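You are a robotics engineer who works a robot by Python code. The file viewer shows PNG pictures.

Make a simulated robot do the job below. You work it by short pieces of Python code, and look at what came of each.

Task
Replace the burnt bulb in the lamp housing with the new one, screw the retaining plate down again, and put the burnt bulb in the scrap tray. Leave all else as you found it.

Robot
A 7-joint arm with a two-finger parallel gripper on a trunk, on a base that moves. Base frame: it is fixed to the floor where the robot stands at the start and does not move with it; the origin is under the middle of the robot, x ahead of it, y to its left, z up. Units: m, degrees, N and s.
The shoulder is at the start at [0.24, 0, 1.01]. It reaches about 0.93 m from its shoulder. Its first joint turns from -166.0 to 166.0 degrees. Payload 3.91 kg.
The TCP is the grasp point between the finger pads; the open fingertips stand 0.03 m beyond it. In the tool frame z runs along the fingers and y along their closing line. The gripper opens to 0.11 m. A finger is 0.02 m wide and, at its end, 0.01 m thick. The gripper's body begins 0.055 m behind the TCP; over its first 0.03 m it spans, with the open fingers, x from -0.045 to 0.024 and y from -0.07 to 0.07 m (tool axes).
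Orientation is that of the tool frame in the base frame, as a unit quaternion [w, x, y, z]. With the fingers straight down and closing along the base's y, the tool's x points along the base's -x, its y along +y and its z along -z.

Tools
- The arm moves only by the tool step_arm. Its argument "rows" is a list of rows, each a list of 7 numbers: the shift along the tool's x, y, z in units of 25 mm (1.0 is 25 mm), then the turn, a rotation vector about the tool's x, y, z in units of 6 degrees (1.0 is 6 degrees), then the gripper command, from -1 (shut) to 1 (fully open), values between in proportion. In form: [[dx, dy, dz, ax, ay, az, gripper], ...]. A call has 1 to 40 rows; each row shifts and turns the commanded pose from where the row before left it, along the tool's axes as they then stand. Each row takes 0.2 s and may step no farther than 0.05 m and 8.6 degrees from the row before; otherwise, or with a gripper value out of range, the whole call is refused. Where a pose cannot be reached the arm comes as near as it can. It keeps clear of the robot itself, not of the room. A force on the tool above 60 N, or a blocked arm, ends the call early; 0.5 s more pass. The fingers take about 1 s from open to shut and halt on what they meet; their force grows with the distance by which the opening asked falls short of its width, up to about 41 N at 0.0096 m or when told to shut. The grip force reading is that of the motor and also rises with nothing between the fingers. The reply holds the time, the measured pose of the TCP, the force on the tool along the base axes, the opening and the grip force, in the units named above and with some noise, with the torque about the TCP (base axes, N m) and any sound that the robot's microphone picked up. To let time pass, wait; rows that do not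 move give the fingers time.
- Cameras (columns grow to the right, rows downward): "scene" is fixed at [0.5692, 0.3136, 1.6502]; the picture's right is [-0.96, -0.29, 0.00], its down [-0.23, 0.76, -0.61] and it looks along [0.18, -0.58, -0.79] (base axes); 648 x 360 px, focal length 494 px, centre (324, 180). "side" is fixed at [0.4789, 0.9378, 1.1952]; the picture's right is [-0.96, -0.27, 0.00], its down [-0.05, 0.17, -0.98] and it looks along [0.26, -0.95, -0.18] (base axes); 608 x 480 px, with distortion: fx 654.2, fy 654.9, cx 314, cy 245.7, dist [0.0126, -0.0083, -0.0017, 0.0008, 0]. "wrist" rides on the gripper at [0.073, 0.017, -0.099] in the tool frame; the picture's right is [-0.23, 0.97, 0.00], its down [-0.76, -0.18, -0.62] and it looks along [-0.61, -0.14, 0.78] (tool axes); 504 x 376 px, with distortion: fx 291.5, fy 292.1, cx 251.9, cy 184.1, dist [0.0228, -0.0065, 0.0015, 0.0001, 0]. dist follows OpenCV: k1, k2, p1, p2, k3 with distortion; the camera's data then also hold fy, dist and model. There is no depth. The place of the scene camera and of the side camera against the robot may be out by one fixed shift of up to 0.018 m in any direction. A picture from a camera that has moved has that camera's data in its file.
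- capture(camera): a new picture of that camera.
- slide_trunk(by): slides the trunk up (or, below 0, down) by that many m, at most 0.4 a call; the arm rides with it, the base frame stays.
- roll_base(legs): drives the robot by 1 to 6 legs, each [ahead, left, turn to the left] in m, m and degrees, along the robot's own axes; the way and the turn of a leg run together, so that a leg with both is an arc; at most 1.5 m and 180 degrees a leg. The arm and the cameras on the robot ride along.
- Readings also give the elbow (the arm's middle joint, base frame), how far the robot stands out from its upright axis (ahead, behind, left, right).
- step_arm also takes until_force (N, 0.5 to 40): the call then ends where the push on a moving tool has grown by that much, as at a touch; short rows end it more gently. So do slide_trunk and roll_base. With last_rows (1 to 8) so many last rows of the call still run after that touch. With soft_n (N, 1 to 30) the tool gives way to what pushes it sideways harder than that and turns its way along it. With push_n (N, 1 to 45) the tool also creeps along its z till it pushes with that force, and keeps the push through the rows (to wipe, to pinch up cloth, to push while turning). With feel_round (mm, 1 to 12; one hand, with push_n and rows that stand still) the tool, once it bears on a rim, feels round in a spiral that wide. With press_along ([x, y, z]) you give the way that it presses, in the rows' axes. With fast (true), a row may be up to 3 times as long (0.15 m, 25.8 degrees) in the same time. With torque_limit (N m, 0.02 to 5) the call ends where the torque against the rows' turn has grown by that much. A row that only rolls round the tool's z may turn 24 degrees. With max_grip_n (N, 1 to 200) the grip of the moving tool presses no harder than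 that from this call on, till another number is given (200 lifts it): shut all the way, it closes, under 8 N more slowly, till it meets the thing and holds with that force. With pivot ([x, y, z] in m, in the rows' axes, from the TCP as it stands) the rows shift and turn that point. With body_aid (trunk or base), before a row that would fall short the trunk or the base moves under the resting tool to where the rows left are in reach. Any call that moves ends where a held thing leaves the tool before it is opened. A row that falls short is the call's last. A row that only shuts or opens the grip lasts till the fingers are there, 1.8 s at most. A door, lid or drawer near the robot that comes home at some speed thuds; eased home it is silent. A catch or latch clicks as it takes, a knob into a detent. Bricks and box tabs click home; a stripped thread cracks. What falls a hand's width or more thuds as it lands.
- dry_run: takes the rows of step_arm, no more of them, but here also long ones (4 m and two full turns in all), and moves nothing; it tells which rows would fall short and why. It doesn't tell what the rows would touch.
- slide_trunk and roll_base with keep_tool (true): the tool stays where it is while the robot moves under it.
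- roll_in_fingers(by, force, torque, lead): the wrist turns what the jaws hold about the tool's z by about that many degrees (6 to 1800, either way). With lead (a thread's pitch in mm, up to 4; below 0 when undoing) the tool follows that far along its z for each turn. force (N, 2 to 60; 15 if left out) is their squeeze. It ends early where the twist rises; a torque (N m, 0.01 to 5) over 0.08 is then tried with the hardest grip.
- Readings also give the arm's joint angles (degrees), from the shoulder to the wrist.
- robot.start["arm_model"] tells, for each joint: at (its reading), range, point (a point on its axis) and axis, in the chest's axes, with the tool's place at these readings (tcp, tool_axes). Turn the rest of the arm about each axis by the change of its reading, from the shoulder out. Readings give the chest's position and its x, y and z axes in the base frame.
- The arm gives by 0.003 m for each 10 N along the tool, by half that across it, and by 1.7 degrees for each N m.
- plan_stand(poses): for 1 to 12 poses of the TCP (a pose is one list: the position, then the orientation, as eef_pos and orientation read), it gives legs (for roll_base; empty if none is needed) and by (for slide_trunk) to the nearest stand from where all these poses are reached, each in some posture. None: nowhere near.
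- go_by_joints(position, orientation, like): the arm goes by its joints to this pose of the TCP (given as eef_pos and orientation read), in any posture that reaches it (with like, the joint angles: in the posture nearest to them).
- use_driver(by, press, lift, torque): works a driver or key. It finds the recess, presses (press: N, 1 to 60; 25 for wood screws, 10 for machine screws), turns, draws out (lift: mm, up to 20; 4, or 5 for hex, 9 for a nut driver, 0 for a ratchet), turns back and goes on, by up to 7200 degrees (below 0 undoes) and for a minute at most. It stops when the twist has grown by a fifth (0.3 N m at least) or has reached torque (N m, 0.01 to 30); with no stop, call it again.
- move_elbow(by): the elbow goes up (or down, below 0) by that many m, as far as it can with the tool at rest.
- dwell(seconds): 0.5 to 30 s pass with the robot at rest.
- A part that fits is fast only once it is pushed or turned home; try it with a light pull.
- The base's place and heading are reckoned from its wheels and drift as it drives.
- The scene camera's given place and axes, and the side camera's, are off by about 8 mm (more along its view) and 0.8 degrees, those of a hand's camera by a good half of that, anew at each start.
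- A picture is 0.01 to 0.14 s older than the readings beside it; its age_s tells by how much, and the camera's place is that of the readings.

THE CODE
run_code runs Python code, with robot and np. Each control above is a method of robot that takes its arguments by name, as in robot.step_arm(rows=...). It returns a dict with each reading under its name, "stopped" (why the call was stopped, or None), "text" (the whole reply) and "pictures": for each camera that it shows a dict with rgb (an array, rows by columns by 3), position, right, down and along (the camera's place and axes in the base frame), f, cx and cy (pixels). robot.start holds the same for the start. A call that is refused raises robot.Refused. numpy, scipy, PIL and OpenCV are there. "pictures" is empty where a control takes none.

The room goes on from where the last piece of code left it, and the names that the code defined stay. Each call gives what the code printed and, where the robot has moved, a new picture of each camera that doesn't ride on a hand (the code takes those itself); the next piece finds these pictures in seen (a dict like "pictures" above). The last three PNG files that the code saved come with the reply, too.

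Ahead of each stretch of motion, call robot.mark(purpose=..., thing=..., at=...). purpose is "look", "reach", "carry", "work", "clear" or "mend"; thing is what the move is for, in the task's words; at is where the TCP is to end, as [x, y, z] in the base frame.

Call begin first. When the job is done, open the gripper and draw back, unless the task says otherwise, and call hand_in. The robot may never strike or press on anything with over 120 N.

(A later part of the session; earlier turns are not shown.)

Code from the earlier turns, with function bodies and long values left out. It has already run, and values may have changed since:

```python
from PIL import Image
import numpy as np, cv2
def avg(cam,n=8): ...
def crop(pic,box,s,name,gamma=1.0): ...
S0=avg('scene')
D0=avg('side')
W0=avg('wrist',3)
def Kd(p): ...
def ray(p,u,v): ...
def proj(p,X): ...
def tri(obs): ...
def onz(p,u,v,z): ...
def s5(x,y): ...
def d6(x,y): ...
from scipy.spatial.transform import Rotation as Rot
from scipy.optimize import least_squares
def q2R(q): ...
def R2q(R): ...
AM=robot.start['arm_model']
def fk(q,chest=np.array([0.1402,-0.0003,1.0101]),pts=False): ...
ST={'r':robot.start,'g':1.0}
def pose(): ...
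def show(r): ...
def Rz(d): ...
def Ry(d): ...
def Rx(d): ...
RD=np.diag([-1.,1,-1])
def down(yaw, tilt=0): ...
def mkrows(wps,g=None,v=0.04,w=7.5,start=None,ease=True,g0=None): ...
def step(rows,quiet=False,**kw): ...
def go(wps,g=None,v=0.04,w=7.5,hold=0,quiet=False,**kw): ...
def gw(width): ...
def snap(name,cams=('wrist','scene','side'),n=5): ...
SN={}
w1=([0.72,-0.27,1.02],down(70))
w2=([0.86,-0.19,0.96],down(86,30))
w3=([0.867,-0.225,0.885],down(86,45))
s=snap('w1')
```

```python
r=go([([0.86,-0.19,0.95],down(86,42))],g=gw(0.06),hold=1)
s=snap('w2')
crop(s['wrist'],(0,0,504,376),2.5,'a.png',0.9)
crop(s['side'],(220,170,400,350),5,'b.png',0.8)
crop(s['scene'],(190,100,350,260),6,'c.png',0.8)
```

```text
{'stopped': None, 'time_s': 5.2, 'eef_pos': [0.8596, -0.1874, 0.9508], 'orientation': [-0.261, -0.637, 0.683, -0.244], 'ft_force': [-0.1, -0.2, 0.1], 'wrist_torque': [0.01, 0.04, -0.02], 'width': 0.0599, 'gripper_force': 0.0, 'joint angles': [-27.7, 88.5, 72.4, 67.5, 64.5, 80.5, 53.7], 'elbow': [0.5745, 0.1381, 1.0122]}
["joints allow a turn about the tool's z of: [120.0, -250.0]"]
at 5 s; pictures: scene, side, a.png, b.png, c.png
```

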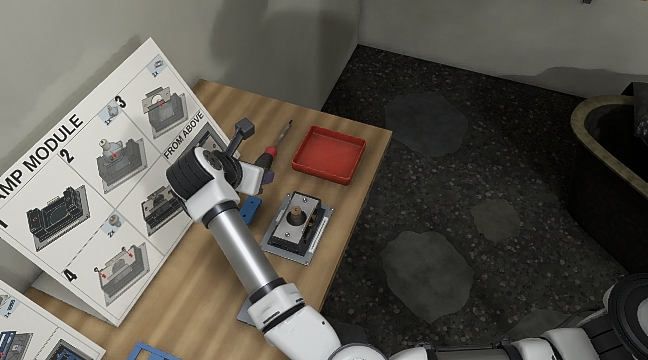

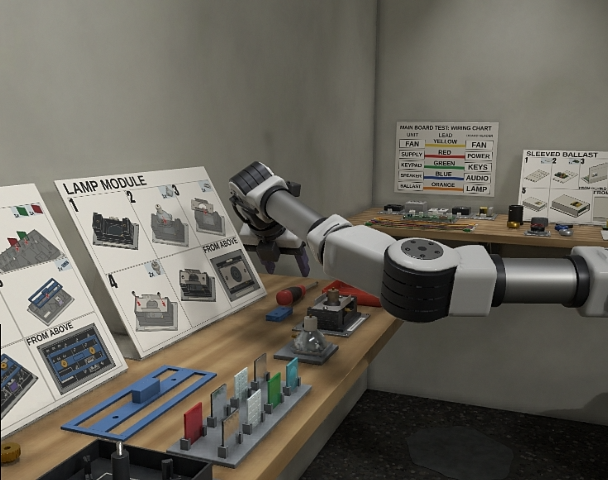

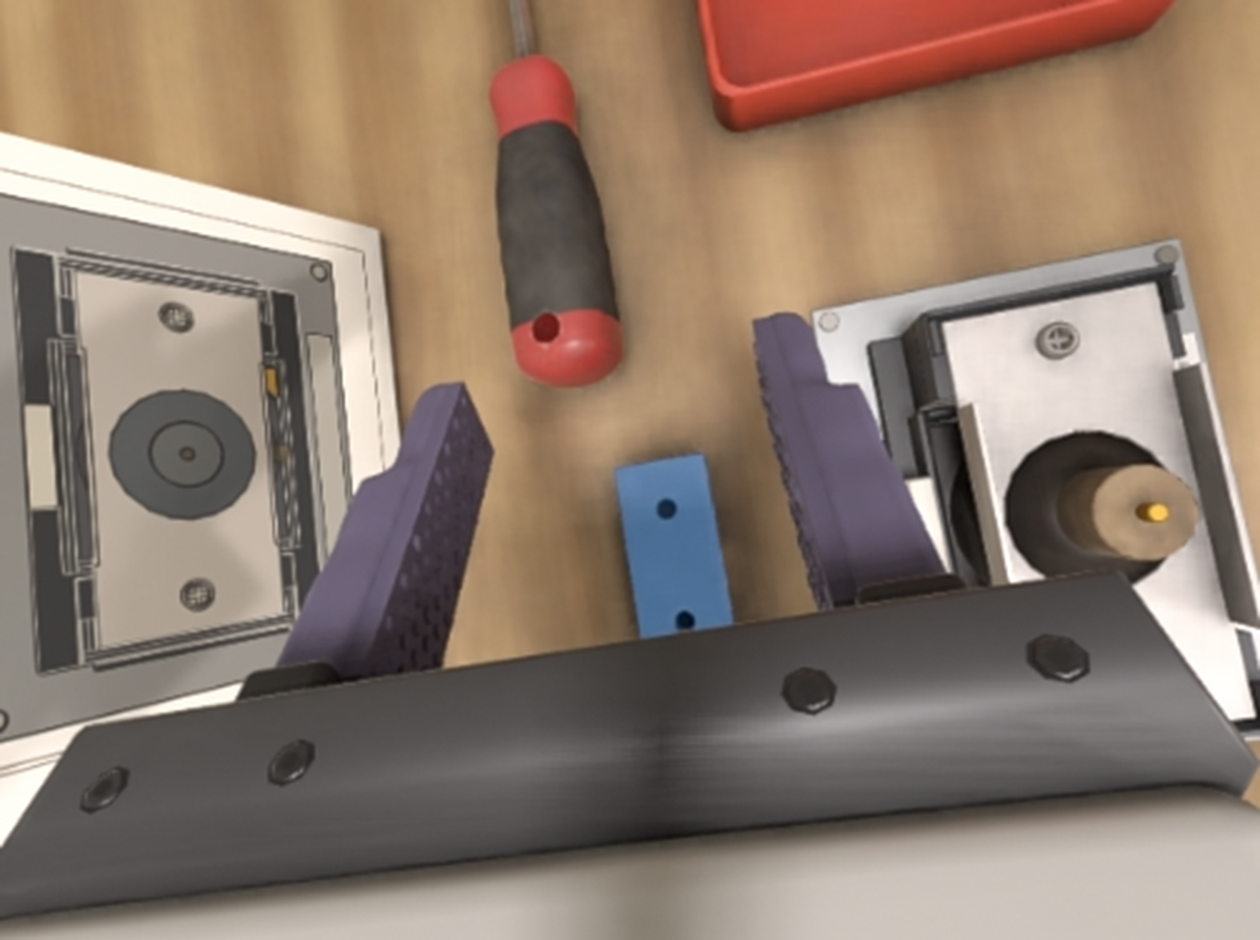

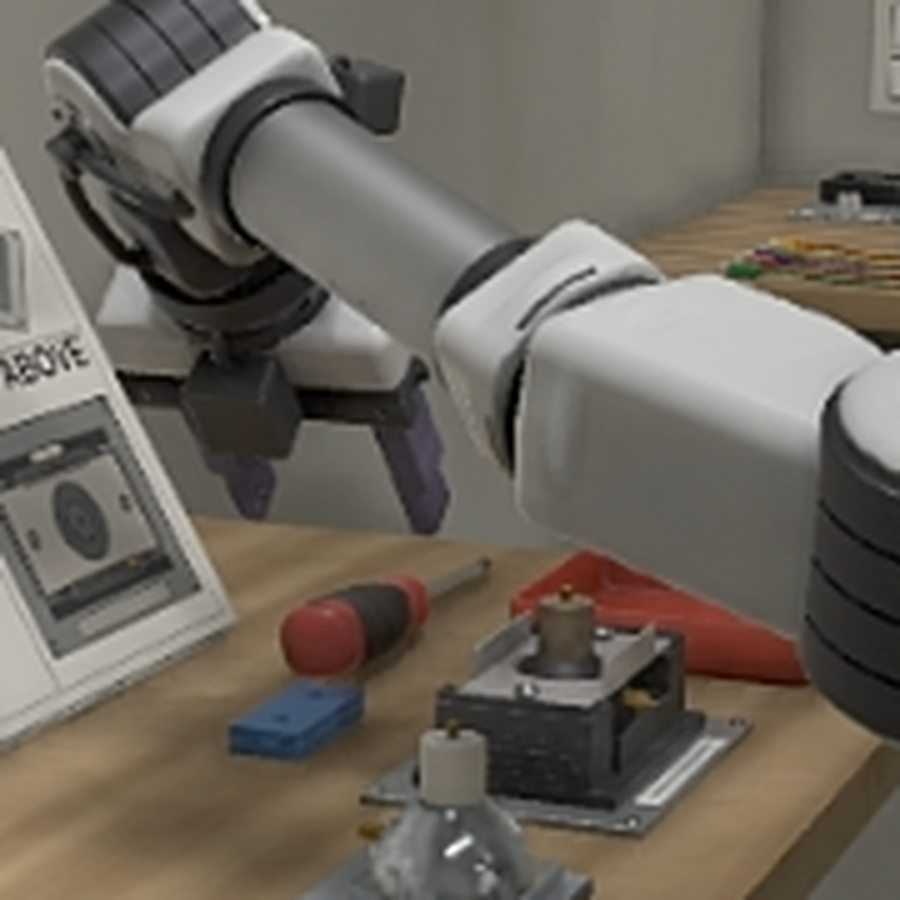

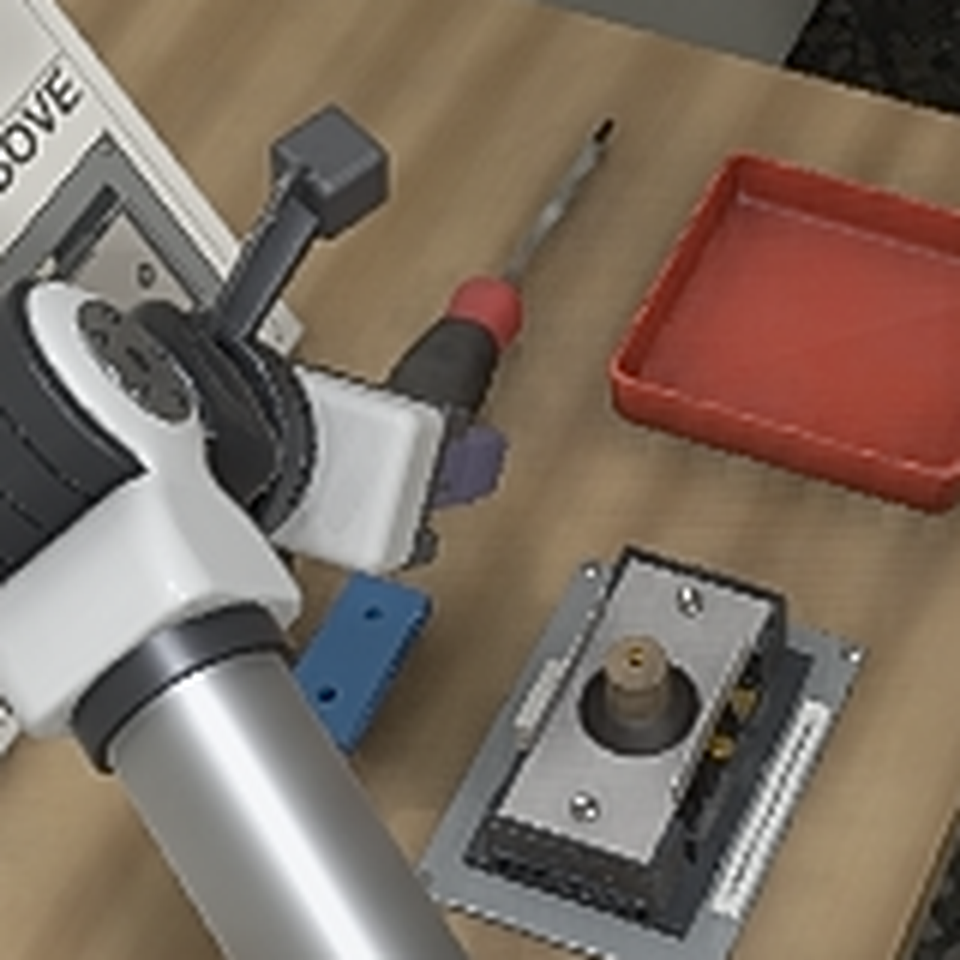

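```python
from PIL import ImageDraw
def montage(items,name,r=10,s=10,cols=6,gamma=0.85):
    n=len(items);rows=(n+cols-1)//cols;W=2*r*s
    M=Image.new('RGB',(cols*W,rows*W))
    for i,(lab,p,u,v) in enumerate(items):
        a=(255*(np.clip(p['rgb'],0,255)/255)**gamma).astype(np.float32)
        A=np.array([[1/s,0,u-r+0.5/s],[0,1/s,v-r+0.5/s]])
        im=cv2.warpAffine(a,A,(W,W),flags=cv2.INTER_CUBIC|cv2.WARP_INVERSE_MAP)
        im=Image.fromarray(np.clip(im,0,255).astype(np.uint8));d=ImageDraw.Draw(im);c=W//2
        for a0,a1 in [(-30,-6),(6,30)]:
            d.line([(c+a0,c),(c+a1,c)],fill=(0,255,0));d.line([(c,c+a0),(c,c+a1)],fill=(0,255,0))
        d.text((3,3),f"{lab} {u:.1f},{v:.1f}",fill=(255,255,0))
        M.paste(im,((i%cols)*W,(i//cols)*W))
    M.save(name)
SN['S0']={'scene':S0,'side':D0}
def w25(x,y): return (x/2.5-.5,y/2.5-.5)
OBS={}
def ob(sn,cam,**k):
    for n,uv in k.items(): OBS[(sn,cam,n)]=tuple(map(float,uv))
ob('w1','wrist',sB=w25(597,393),sA=w25(731,547),old=w25(671,521),bA=w25(503,577),c1=w25(669,228),c2=w25(473,373),k1=w25(672,208),k2=w25(458,369),pBR=w25(130,445),ps=w25(124,516),pB=w25(82,631),hole=w25(293,499))
ob('w2','wrist',sB=w25(1057,340),old=w25(1158,513),bA=w25(685,621),bB=w25(667,509),c1=w25(1166,255),c2=w25(828,321),k1=w25(1181,239),k2=w25(811,311),pBR=w25(380,230),ps=w25(319,271),pB=w25(176,317),hole=w25(546,327))
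def s7(x,y): return (225+x/7-.5,180+y/7-.5)
ob('S0','scene',sB=s7(559,141),sA=s7(436,381),old=s7(497,207),bA=s7(136,249),bB=s7(190,156),c1=s7(748,204),c2=s7(444,106),c3=s7(253,472),c4=s7(572,583),new=s7(295,789),pBR=(240.3,154.5),hole=(235+215/12-.5,110+748/12-.5),pB=(213.8,145.3),pBL=(118,326.5),pTR=(150.5,37),tip=(235+682/12-.5,110+120/12-.5),tc=(391.5,131))
ob('S0','side',sB=d6(603,218)[1:],sA=d6(513,288)[1:],old=d6(560,166)[1:],bA=d6(217,321)[1:],bB=d6(258,292)[1:],new=d6(424,328)[1:],c1=d6(766,326)[1:],c4=d6(640,445)[1:],c3=d6(333,409)[1:],pBR=(266.5,293.3),pBL=(141,358.5),pTR=(203.5,166),tip=(260+692/12-.5,270+152/12-.5),tc=(421.5,288.7))
def mon(sn,cam,name,**k): montage([(n,SN[a][c],*uv) for (a,c,n),uv in OBS.items() if a in sn and c in cam],name,**k)
mon(['w1','w2'],['wrist'],'a.png');mon(['S0'],['scene'],'b.png');mon(['S0'],['side'],'c.png')
```

```text
at 5 s; pictures: a.png, b.png, c.png
```

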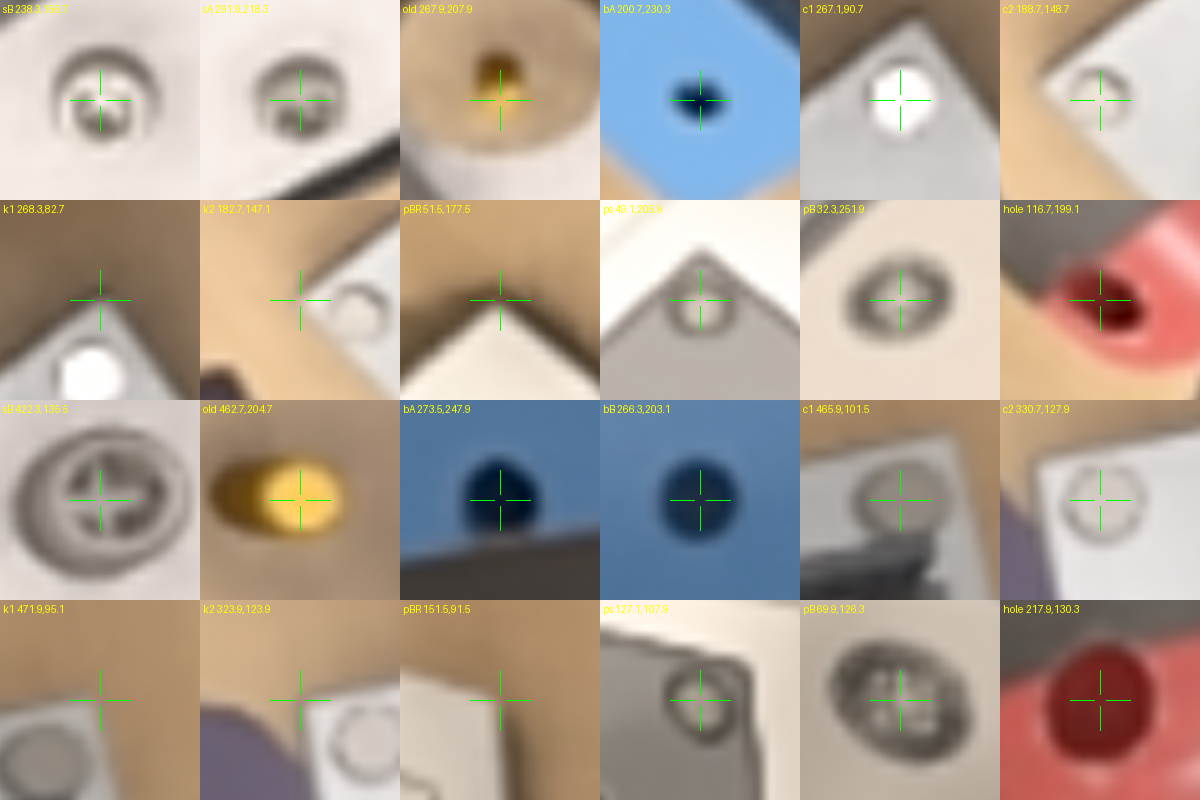

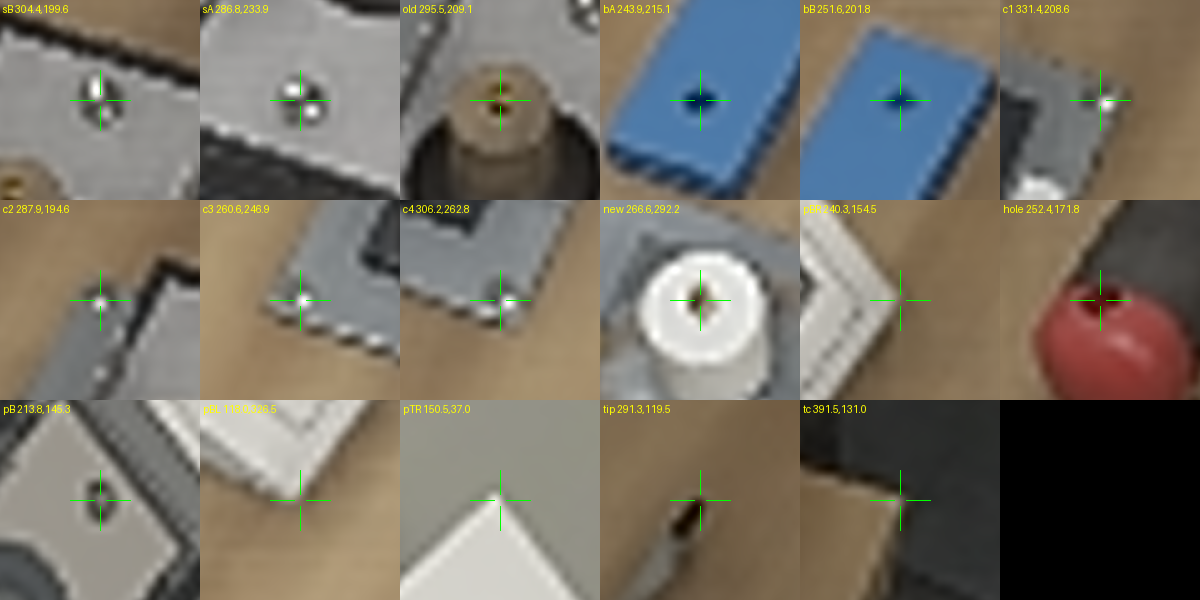

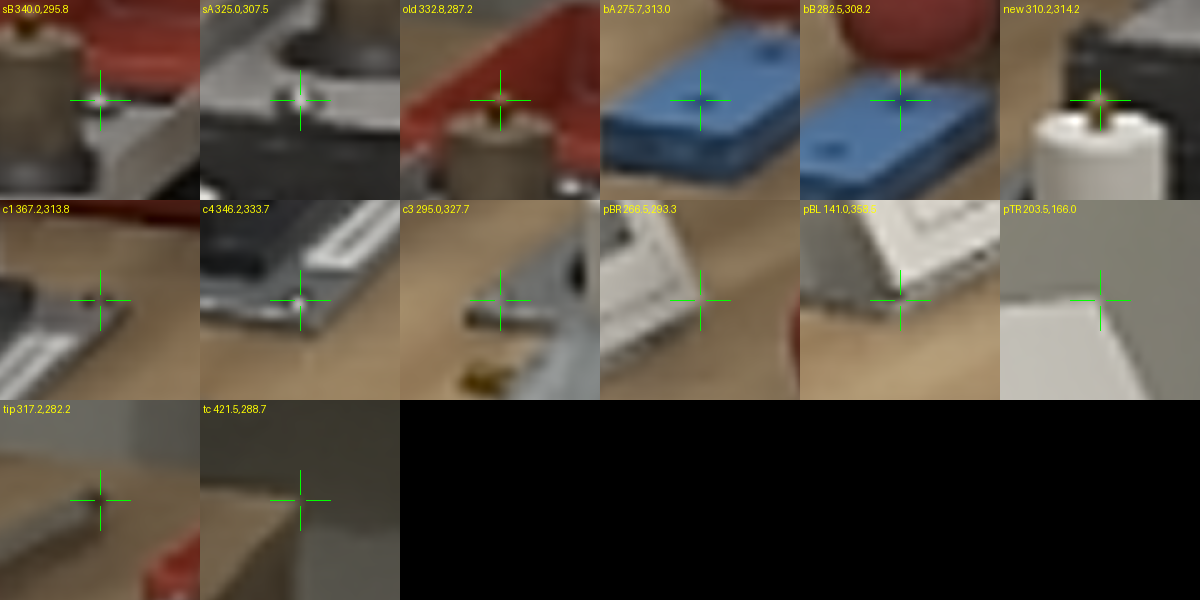

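```python
def adj(sn,cam,**k):
    for n,d in k.items():
        u,v=OBS[(sn,cam,n)];OBS[(sn,cam,n)]=(u+d[0],v+d[1])
adj('w1','wrist',sB=(0.2,1.4),sA=(0.2,1.2),old=(0,0.4),bA=(-.2,0),pBR=(0,.4))
adj('w2','wrist',sB=(1.5,-.6),k1=(-.7,-.5),k2=(.4,.4),pBR=(-.5,-.3),c2=(.2,.4))
adj('S0','scene',old=(0,-.7),new=(0,-.6),sA=(0.1,-.3),sB=(0,-.4))
adj('S0','side',sA=(0,-.8),sB=(0,-.4),pBL=(0,-1.2),c1=(-.3,0))
st=SN['start']['wrist'];a1=SN['w1']['wrist'];a2=SN['w2']['wrist']
montage([('L',st,145,175),('R',st,362,130),('L',a1,175,170),('R',a1,322,140),('L',a2,183,168),('R',a2,312,142)],'a.png',r=30,s=7,cols=3,gamma=0.6)
montage([('b',st,41,315),('b',st,116,304),('b',st,323,276),('b',st,423,263),('c',st,38,290),('c',st,446,229)],'b.png',r=14,s=10,cols=3,gamma=0.6)
```

```text
at 5 s; pictures: a.png, b.png
```

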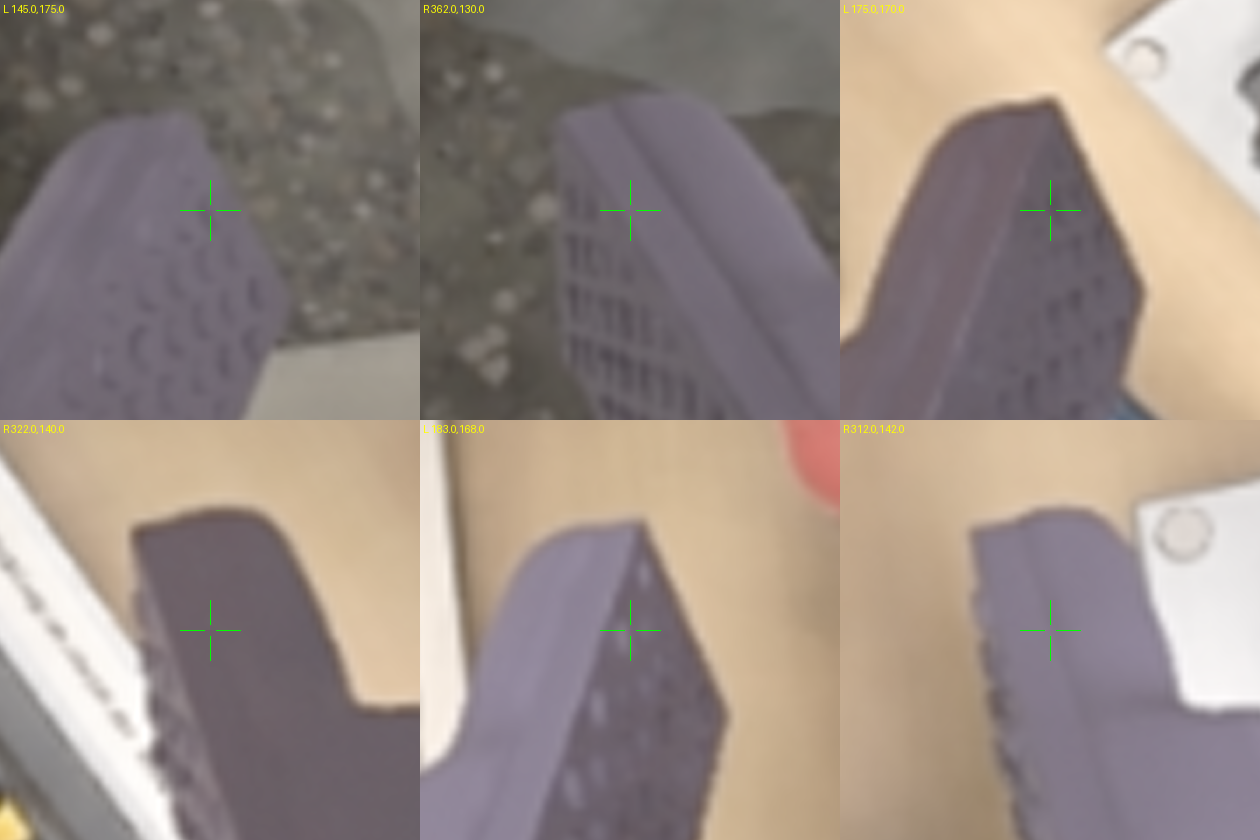

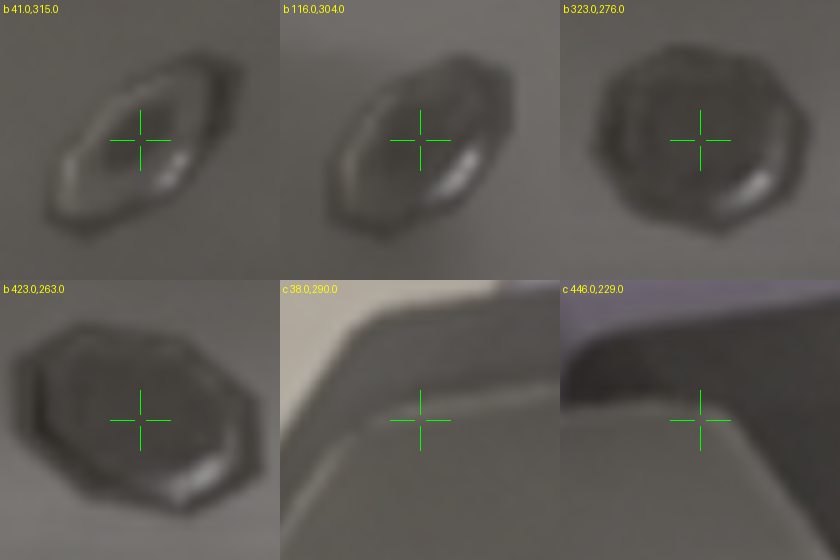

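```python
cs=[robot.capture(camera='wrist')['pictures']['wrist'] for i in range(6)]
for c in cs: print(c['position'],c['along'],c['right'])
def camR(p): 
    M=np.array([p['right'],p['down'],p['along']],float).T
    U,_,Vt=np.linalg.svd(M); return U@Vt
for n in ['start','w1','w2']:
    s=SN[n];print(n,s['R'].T@(s['wrist']['position']-s['p']),(s['R'].T@camR(s['wrist'])).T.ravel())
p0=robot.start['pictures']['wrist'];R0=q2R(robot.start['orientation'])
print(R0.T@(p0['position']-robot.start['eef_pos']),(R0.T@camR(p0)).T.ravel())
print(fk(ST['r']['joint angles'])[0],ST['r']['eef_pos'],ST['r']['chest position'],ST['r']['robot x, y, heading'])
```

```text
[ 0.8427 -0.1751  1.0732] [ 0.1372 -0.0819 -0.9872] [-0.9597  0.2358 -0.1529]
[ 0.8427 -0.1751  1.0732] [ 0.1372 -0.0819 -0.9872] [-0.9597  0.2358 -0.1529]
[ 0.8427 -0.1751  1.0732] [ 0.1372 -0.0819 -0.9872] [-0.9597  0.2358 -0.1529]
[ 0.8427 -0.1751  1.0732] [ 0.1372 -0.0819 -0.9872] [-0.9597  0.2358 -0.1529]
[ 0.8427 -0.1751  1.0732] [ 0.1372 -0.0819 -0.9872] [-0.9597  0.2358 -0.1529]
[ 0.8427 -0.1751  1.0732] [ 0.1372 -0.0819 -0.9872] [-0.9597  0.2358 -0.1529]
start [ 0.0736  0.018  -0.0998] [-0.2304  0.9731 -0.0001 -0.7616 -0.1804 -0.6224 -0.6057 -0.1434  0.7827]
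w1 [ 0.075   0.0178 -0.0995] [-0.226   0.9741  0.0027 -0.7619 -0.175  -0.6236 -0.607  -0.143   0.7817]
w2 [ 0.0734  0.0176 -0.0986] [-0.2271  0.9739  0.0007 -0.763  -0.1775 -0.6215 -0.6052 -0.1417  0.7834]
[ 0.0736  0.018  -0.0998] [-0.2304  0.9731 -0.0001 -0.7616 -0.1804 -0.6224 -0.6057 -0.1434  0.7827]
[ 0.8601 -0.1883  0.9508] [0.8596, -0.1874, 0.9508] [0.1401, -0.0002, 1.0101] [0.002, -0.0002, 0.1]
at 5 s; pictures: none, as the robot has not moved
```

```python
MT=np.array([0.0733,0.0174,-0.0991])
MR=Rot.from_matrix([SN[n]['R'].T@camR(SN[n]['wrist']) for n in ['start','w1','w2']]).mean().as_matrix()
def toolpose(w):
    R=camR(w)@MR.T; return np.array(w['position'])-R@MT,R
FO=[('start',-1,1,142.1,161.0),('start',-1,-1,156.4,187.9),('start',1,1,351.4,116.9),('w1',-1,1,175.7,153.9),('w1',-1,-1,188.7,181.7),('w1',1,1,310.7,125.3),('w2',-1,1,185,152.1),('w2',-1,-1,197.3,180.1),('w2',1,1,300.4,127.6)]
BO=[(-1,0,41.3,315.3),(-1,1,116,304.5),(1,1,323,276),(1,0,422.8,262.8)]
CAL={'wrist':np.zeros(6),'scene':np.zeros(6),'side':np.zeros(6)}
def setcam(p,pos,Rc):
    q=dict(p);q['position']=pos;q['right'],q['down'],q['along']=Rc.T;return q
def rv(x): return Rot.from_rotvec(x).as_matrix()
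def wtool(c=None):
    c=CAL['wrist'] if c is None else c
    return setcam(W0,MT+c[:3],rv(c[3:])@MR)
def cam(sn,name,cal=None,dv=None):
    cal=CAL if cal is None else cal
    p=(SN[sn] if isinstance(sn,str) else sn)[name];c=cal[name]
    if name=='wrist':
        t,R=toolpose(p)
        if dv is None and isinstance(sn,str): dv=DV.get(sn)
        if dv is not None: t=t+dv[:3];R=rv(dv[3:])@R
        return setcam(p,t+R@(MT+c[:3]),R@rv(c[3:])@MR)
    return setcam(p,np.array(p['position'])+c[:3],rv(c[3:])@camR(p))
DV={};PT={};TOBS={}  # TOBS: (snap,cam,name)->uv of points fixed in the tool frame
TP={}
def pj(p,X):
    X=np.array(X,float)-p['position'];z=X@p['along'];x=X@p['right']/z;y=X@p['down']/z
    d=p.get('dist')
    if d is not None:
        r2=x*x+y*y;k=1+d[0]*r2+d[1]*r2*r2
        x,y=x*k+2*d[2]*x*y+d[3]*(r2+2*x*x),y*k+d[2]*(r2+2*y*y)+2*d[3]*x*y
    return np.array([p['f']*x+p['cx'],p.get('fy',p['f'])*y+p['cy']]).T
EXTRA=[]
def BA(verbose=True):
    names=sorted({k[2] for k in OBS if sum(1 for j in OBS if j[2]==k[2])>=2})
    views=sorted({k[0] for k in OBS if k[1]=='wrist'})
    X0=[tri([(cam(a,c),*uv) for (a,c,m),uv in OBS.items() if m==n])[0] for n in names]
    x0=np.r_[CAL['wrist'],CAL['scene'],CAL['side'],[0.01,0,0.03,0.024,0.045,0.022,-0.06],np.zeros(6*len(views)),np.ravel(X0)]
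    def unpack(x):
        cal={'wrist':x[:6],'scene':x[6:12],'side':x[12:18]};f=x[18:25]
        dv={v:x[25+6*i:31+6*i] for i,v in enumerate(views)}
        P=dict(zip(names,x[25+6*len(views):].reshape(-1,3)));return cal,f,dv,P
    def res(x,lab=False):
        cal,f,dv,P=unpack(x);r=[];L=[];cc={}
        for (a,c,n),uv in OBS.items():
            if n not in P: continue
            if (a,c) not in cc: cc[a,c]=cam(a,c,cal,dv.get(a))
            e=pj(cc[a,c],P[n])-uv;r+=list(e/0.45);L.append((a,c,n,e))
        wt=wtool(cal['wrist'])
        for sn,sy,sx,u,v in FO:
            e=pj(wt,[sx*f[0],sy*(SN[sn]['width']/2+f[1]),f[2]])-(u,v);r+=list(e/0.6);L.append((sn,'F',(sy,sx),e))
        for sy,i,u,v in BO:
            e=pj(wt,[f[3],sy*f[4+i],f[6]])-(u,v);r+=list(e/1.0);L.append(('b','B',(sy,i),e))
        r+=list(cal['wrist']/np.r_[[.003]*3,[.007]*3])
        for c in ['scene','side']: r+=list(cal[c]/np.r_[[.012]*3,[.012]*3])
        r+=list((f-[0.01,0,0.03,0.024,0.045,0.022,-0.06])/[.001,.001,.0007,.002,.05,.05,.02])
        for v in views: r+=list(dv[v]/np.r_[[.0004]*3,[.0015]*3])
        for fn in EXTRA: r+=list(fn(cal,dv,P))
        return L if lab else np.array(r)
    sol=least_squares(res,x0,x_scale=0.001,loss='soft_l1',f_scale=2)
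    cal,f,dv,P=unpack(sol.x);CAL.update(cal);DV.update(dv);PT.update(P)
    if verbose:
        cov=np.linalg.inv(sol.jac.T@sol.jac);sd=unpack(np.sqrt(np.diag(cov)))
        print('cost',sol.cost,'f',f)
        for c in cal: print(c,cal[c],sd[0][c])
        for v in dv: print(v,dv[v])
        for n in P: print(n,P[n],sd[3][n])
        print([(a,c,n,e.round(1)) for a,c,n,e in res(sol.x,True) if np.abs(e).max()>0.9])
EXTRA.append(lambda cal,dv,P:[(P['sA'][2]-P['sB'][2])/.0002,(P['bA'][2]-P['bB'][2])/.0002]+[(P[c][2]-P['c1'][2])/.0002 for c in ['c2','c3','c4']]+[(P['pBL'][2]-P['pBR'][2])/.0005])
BA()
```

```text
cost 13.699139422463682 f [ 0.0096  0.0006  0.0303  0.0231  0.046   0.0253 -0.0628]
wrist [ 0.0081  0.0055 -0.002  -0.0013  0.0029  0.0035] [0.0009 0.0005 0.001  0.0023 0.0044 0.0025]
scene [-0.0062  0.0083  0.0099 -0.0056  0.0012 -0.0085] [0.0045 0.0045 0.0055 0.0053 0.0051 0.0037]
side [0.0053 0.0015 0.0015 0.0012 0.0122 0.0068] [0.0048 0.0057 0.0046 0.0031 0.0045 0.0041]
w1 [ 0.      0.0001  0.      0.0001 -0.0002  0.0001]
w2 [-0.     -0.0001 -0.     -0.0001 -0.0002  0.0001]
bA [ 0.863  -0.1485  0.8617] [0.0006 0.0007 0.0013]
bB [ 0.8602 -0.1819  0.8617] [0.0006 0.0007 0.0013]
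c1 [ 0.7065 -0.2175  0.8548] [0.0006 0.0007 0.0012]
c2 [ 0.7995 -0.2248  0.8548] [0.0005 0.0007 0.0012]
c3 [ 0.8084 -0.0952  0.8548] [0.001  0.0012 0.0012]
c4 [ 0.7165 -0.0883  0.8549] [0.001  0.0013 0.0012]
hole [ 0.879  -0.2396  0.8819] [0.0007 0.0007 0.0013]
k1 [ 0.7016 -0.2216  0.854 ] [0.0006 0.0007 0.0013]
k2 [ 0.8032 -0.2295  0.8534] [0.0005 0.0007 0.0013]
new [0.7511 0.0105 0.9136] [0.0012 0.0016 0.0016]
old [ 0.7578 -0.1568  0.9163] [0.0005 0.0006 0.0011]
pB [ 0.9681 -0.2609  0.9108] [0.0012 0.0008 0.0013]
pBL [0.9816 0.1167 0.8557] [0.0019 0.0018 0.0014]
pBR [ 0.9322 -0.2955  0.8557] [0.001  0.001  0.0014]
pTR [ 1.0783 -0.3131  1.1124] [0.0026 0.003  0.0023]
ps [ 0.946  -0.2787  0.8746] [0.0011 0.0009 0.0014]
sA [ 0.7611 -0.1158  0.8911] [0.0007 0.0009 0.0011]
sB [ 0.7547 -0.1985  0.8911] [0.0005 0.0006 0.0011]
tc [ 0.6352 -0.463   0.85  ] [0.0016 0.0034 0.0022]
tip [ 0.8615 -0.4273  0.8554] [0.0016 0.0032 0.0023]
[('start', 'F', (-1, 1), array([-1. ,  0.1]))]
at 5 s; pictures: none, as the robot has not moved
```

```python
def s12(x,y): return (235+x/12-.5,110+y/12-.5)
def d12(x,y): return (260+x/12-.5,270+y/12-.5)
C1,C2,CS,CD=cam('w1','wrist'),cam('w2','wrist'),cam('S0','scene'),cam('S0','side')
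lo=[(C2,w25(519,2)),(C2,w25(527,52)),(C2,w25(534,95)),(C2,w25(553,230)),(C2,w25(567,340)),(C1,w25(2,188)),(C1,w25(120,297)),(C1,w25(183,354)),(C1,w25(308,470)),
    (CS,s12(680,122)),(CS,s12(560,310)),(CS,s12(485,425)),(CS,s12(235,815)),(CD,d12(690,152)),(CD,d12(560,215)),(CD,d12(297,333))]
def lres(x):
    A=np.array([x[0],-0.23,x[1]]);B=np.array([x[2],-0.42,x[3]]);r=[]
    for c,uv in lo:
        a,b=pj(c,A),pj(c,B);t=(b-a)/np.linalg.norm(b-a);e=np.array(uv)-a;r.append(t[0]*e[1]-t[1]*e[0])
    return r
sol=least_squares(lres,[0.875,0.866,0.862,0.86],x_scale=.001);print(sol.x,np.round(sol.fun,1))
A=np.array([sol.x[0],-0.23,sol.x[1]]);B=np.array([sol.x[2],-0.42,sol.x[3]]);ax=(B-A)/np.linalg.norm(B-A)
print(ax,np.degrees(np.arctan2(ax[1],ax[0])),np.degrees(np.arcsin(ax[2])))
def along(c,uv,A,ax):
    o,r=ray(c,*uv);M=np.array([ax,-r]).T;t=np.linalg.lstsq(M,o-A,rcond=None)[0];return t[0],np.linalg.norm(A+ax*t[0]-o-r*t[1])
for n,c,uv in [('butt',C2,w25(571,387)),('junc',C2,w25(527,55)),('tip',CS,s12(684,116)),('l',C2,w25(513,345)),('r',C2,w25(622,335)),('l',C2,w25(510,320)),('r',C2,w25(616,305)),('l',C2,w25(499,235)),('r',C2,w25(605,220)),('l',C2,w25(497,140)),('r',C2,w25(579,130)),('l',C2,w25(490,100)),('r',C2,w25(575,90))]:
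    print(n,np.round(along(c,uv,A,ax),4))
crop(SN['w2']['wrist'],(170,0,280,170),7,'a.png',0.6)
crop(SN['w1']['wrist'],(0,60,170,220),6,'b.png',0.7)
```

```text
[0.8773 0.8671 0.8612 0.8558] [-0.3  0.   0.4  0.3 -0.4  0.3  0.   0.2 -0.2 -0.4 -0.2 -0.2  0.1 -0.3
  0.  -0.1]
[-0.0842 -0.9947 -0.0595] -94.84140176757468 -3.4086118665617873
butt [-0.006   0.0011]
junc [0.1032 0.0001]
tip [0.1991 0.001 ]
l [0.0088 0.0166]
r [0.0075 0.0164]
l [0.0166 0.0165]
r [0.0171 0.016 ]
l [0.0438 0.0164]
r [0.0445 0.0166]
l [0.075  0.0131]
r [0.0754 0.0127]
l [0.0886 0.0136]
r [0.0889 0.0134]
at 5 s; pictures: a.png, b.png
```

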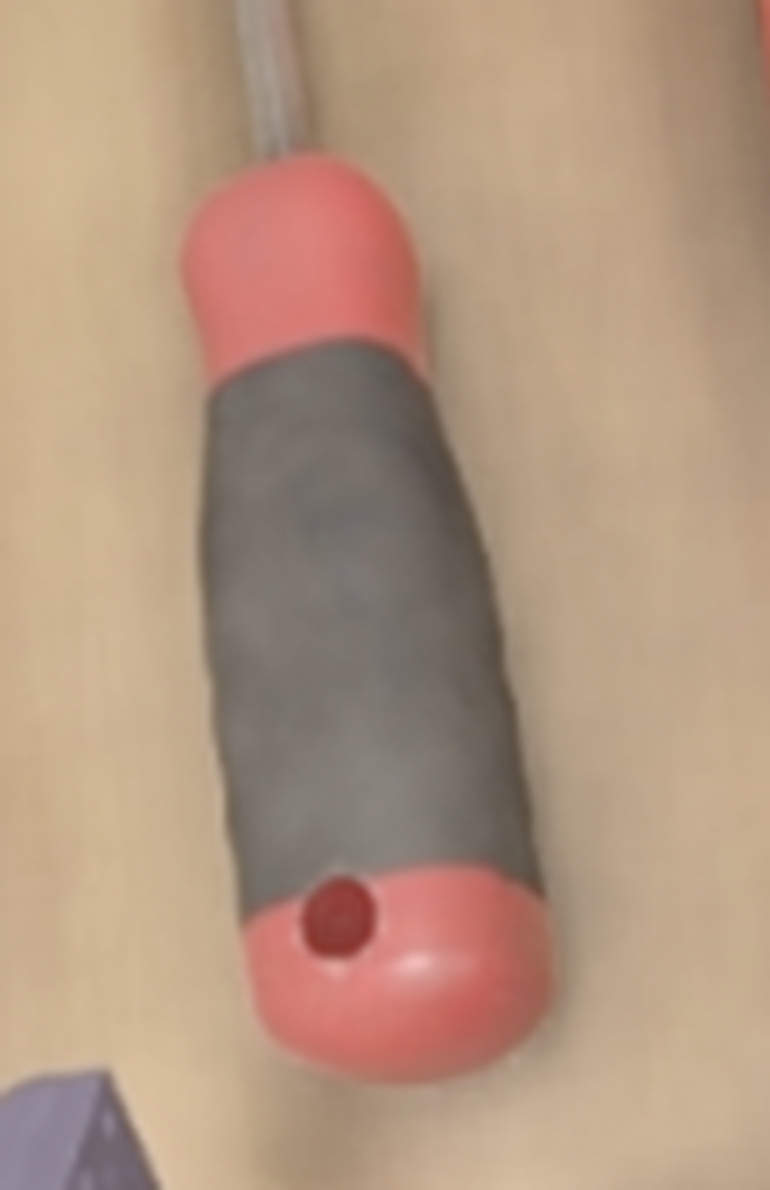

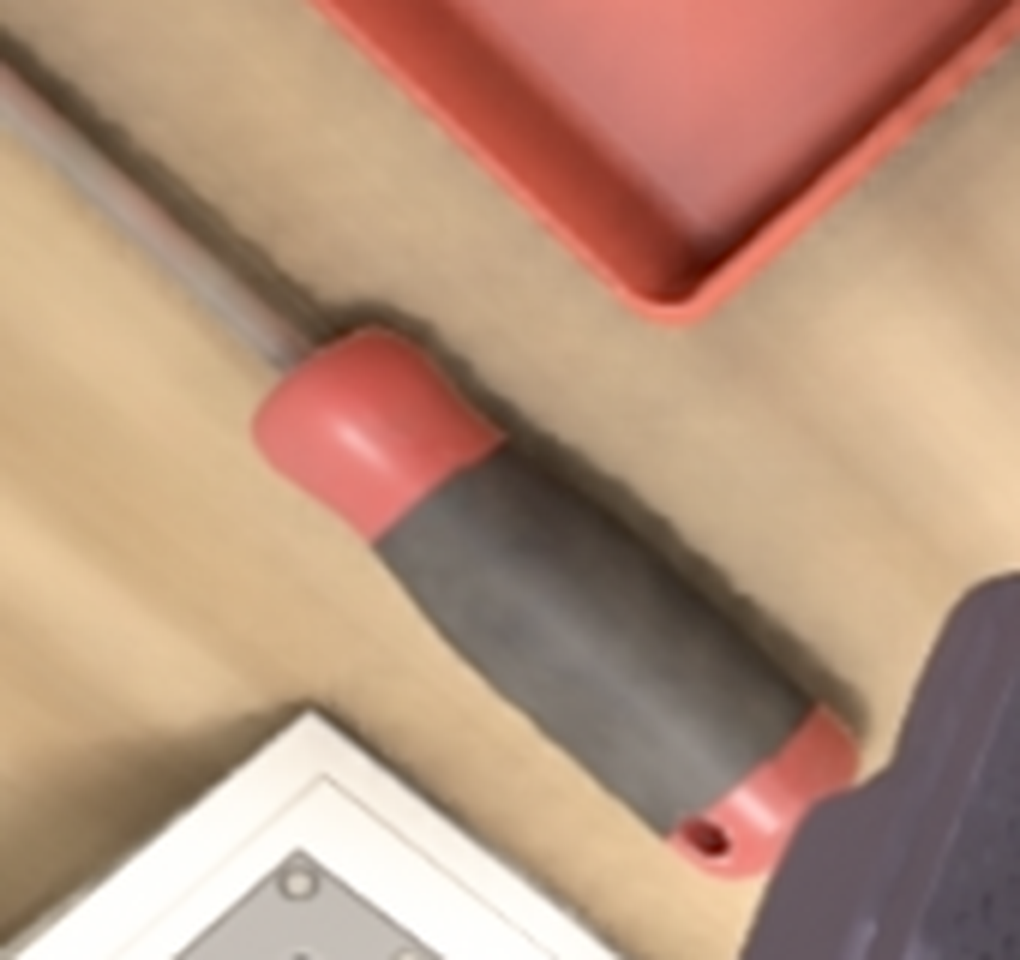

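```python
DA,Dax=A.copy(),ax.copy()
TZ=0.851
robot.mark(purpose="reach",thing="screwdriver",at=[0.878,-0.224,0.88])
r=robot.move_elbow(by=0.17);ST['r']=r;show(r)
YD=85.16
Rg=down(YD,36);G=DA+Dax*0.014;Pg=G-Rg[:,2]*0.023
print(Pg,robot.dry_run(rows=mkrows([(Pg-Rg[:,2]*0.03+[0,0,0.005],Rg),(Pg,Rg)]))['text'])
```

```text
{'stopped': None, 'time_s': 6.9, 'eef_pos': [0.8595, -0.1874, 0.9508], 'orientation': [-0.26, -0.637, 0.683, -0.245], 'ft_force': [-0.8, -0.2, 0.3], 'wrist_torque': [-0.02, 0.0, 0.0], 'width': 0.0599, 'gripper_force': 0.0, 'joint angles': [-21.8, 121.5, 127.4, 67.4, 1.3, 62.0, 83.2], 'elbow': [0.5436, 0.0916, 1.1812]}
[ 0.8773 -0.2305  0.8849] every row is in reach
at 7 s; pictures: scene, side
```

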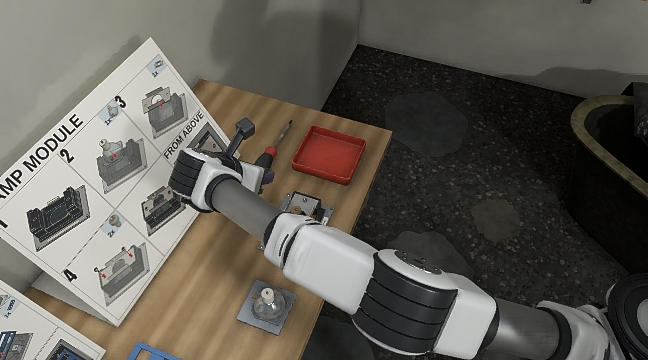

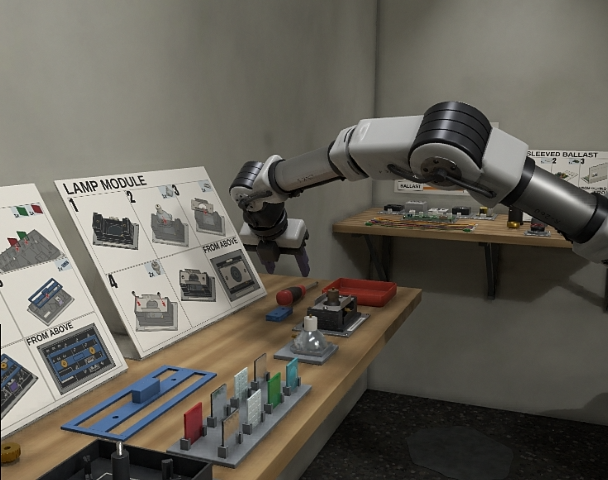

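```python
def curpose():
    w=robot.capture(camera='wrist')['pictures']['wrist'];return toolpose(w)
pose=curpose
Rg=down(YD,54);Pg=G-Rg[:,2]*0.023
print(Pg,robot.dry_run(rows=mkrows([(Pg-Rg[:,2]*0.02+[0,0,0.005],Rg),(Pg,Rg)]))['text'])
robot.mark(purpose="reach",thing="screwdriver",at=Pg.tolist())
r=go([(Pg-Rg[:,2]*0.015+[0,0,0.008],Rg)],g=gw(0.05),v=0.02,w=4,hold=2)
s=snap('w3')
print(pose()[0]-(Pg-Rg[:,2]*0.015+[0,0,0.008]),Rot.from_matrix(Rg.T@pose()[1]).as_rotvec(degrees=True))
def overlay(p,lines,name,box=(0,0,504,376),s=2.5,gamma=0.8):
    a=255*(np.clip(p['rgb'],0,255)/255)**gamma
    im=Image.fromarray(a.astype(np.uint8)).crop(box);im=im.resize((int(im.width*s),int(im.height*s)),Image.LANCZOS);d=ImageDraw.Draw(im)
    for L in lines:
        uv=(pj(p,np.atleast_2d(L))-box[:2]+.5)*s
        if len(uv)==1:
            u,v=uv[0];d.line([(u-5,v),(u+5,v)],fill=(0,255,0));d.line([(u,v-5),(u,v+5)],fill=(0,255,0))
        else: d.line([tuple(x) for x in uv],fill=(0,255,0))
    im.save(name)
overlay(cam('w3','wrist'),[np.array([DA+Dax*t for t in np.linspace(-0.006,0.199,10)])]+[PT[k] for k in ['hole','ps','pBR','c2','pB']],'a.png')
crop(s['side'],(220,210,400,350),6,'b.png',0.8)
```

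```text
[ 0.8777 -0.2254  0.8798] every row is in reach
{'stopped': None, 'time_s': 8.4, 'eef_pos': [0.88, -0.2147, 0.8966], 'orientation': [-0.335, -0.604, 0.655, -0.306], 'ft_force': [-0.2, 0.5, 0.6], 'wrist_torque': [-0.03, -0.01, 0.01], 'width': 0.0501, 'gripper_force': 0.1, 'joint angles': [-22.6, 105.9, 117.4, 61.3, 5.3, 60.2, 86.9], 'elbow': [0.575, 0.1074, 1.0961]}
['mean force: [0.23, -0.35, 0.35]', "joints allow a turn about the tool's z of: [100.0, -270.0]"]
[-0.0002 -0.0001 -0.0013] [ 0.0102  0.0574 -0.2867]
at 8 s; pictures: scene, side, a.png, b.png
```

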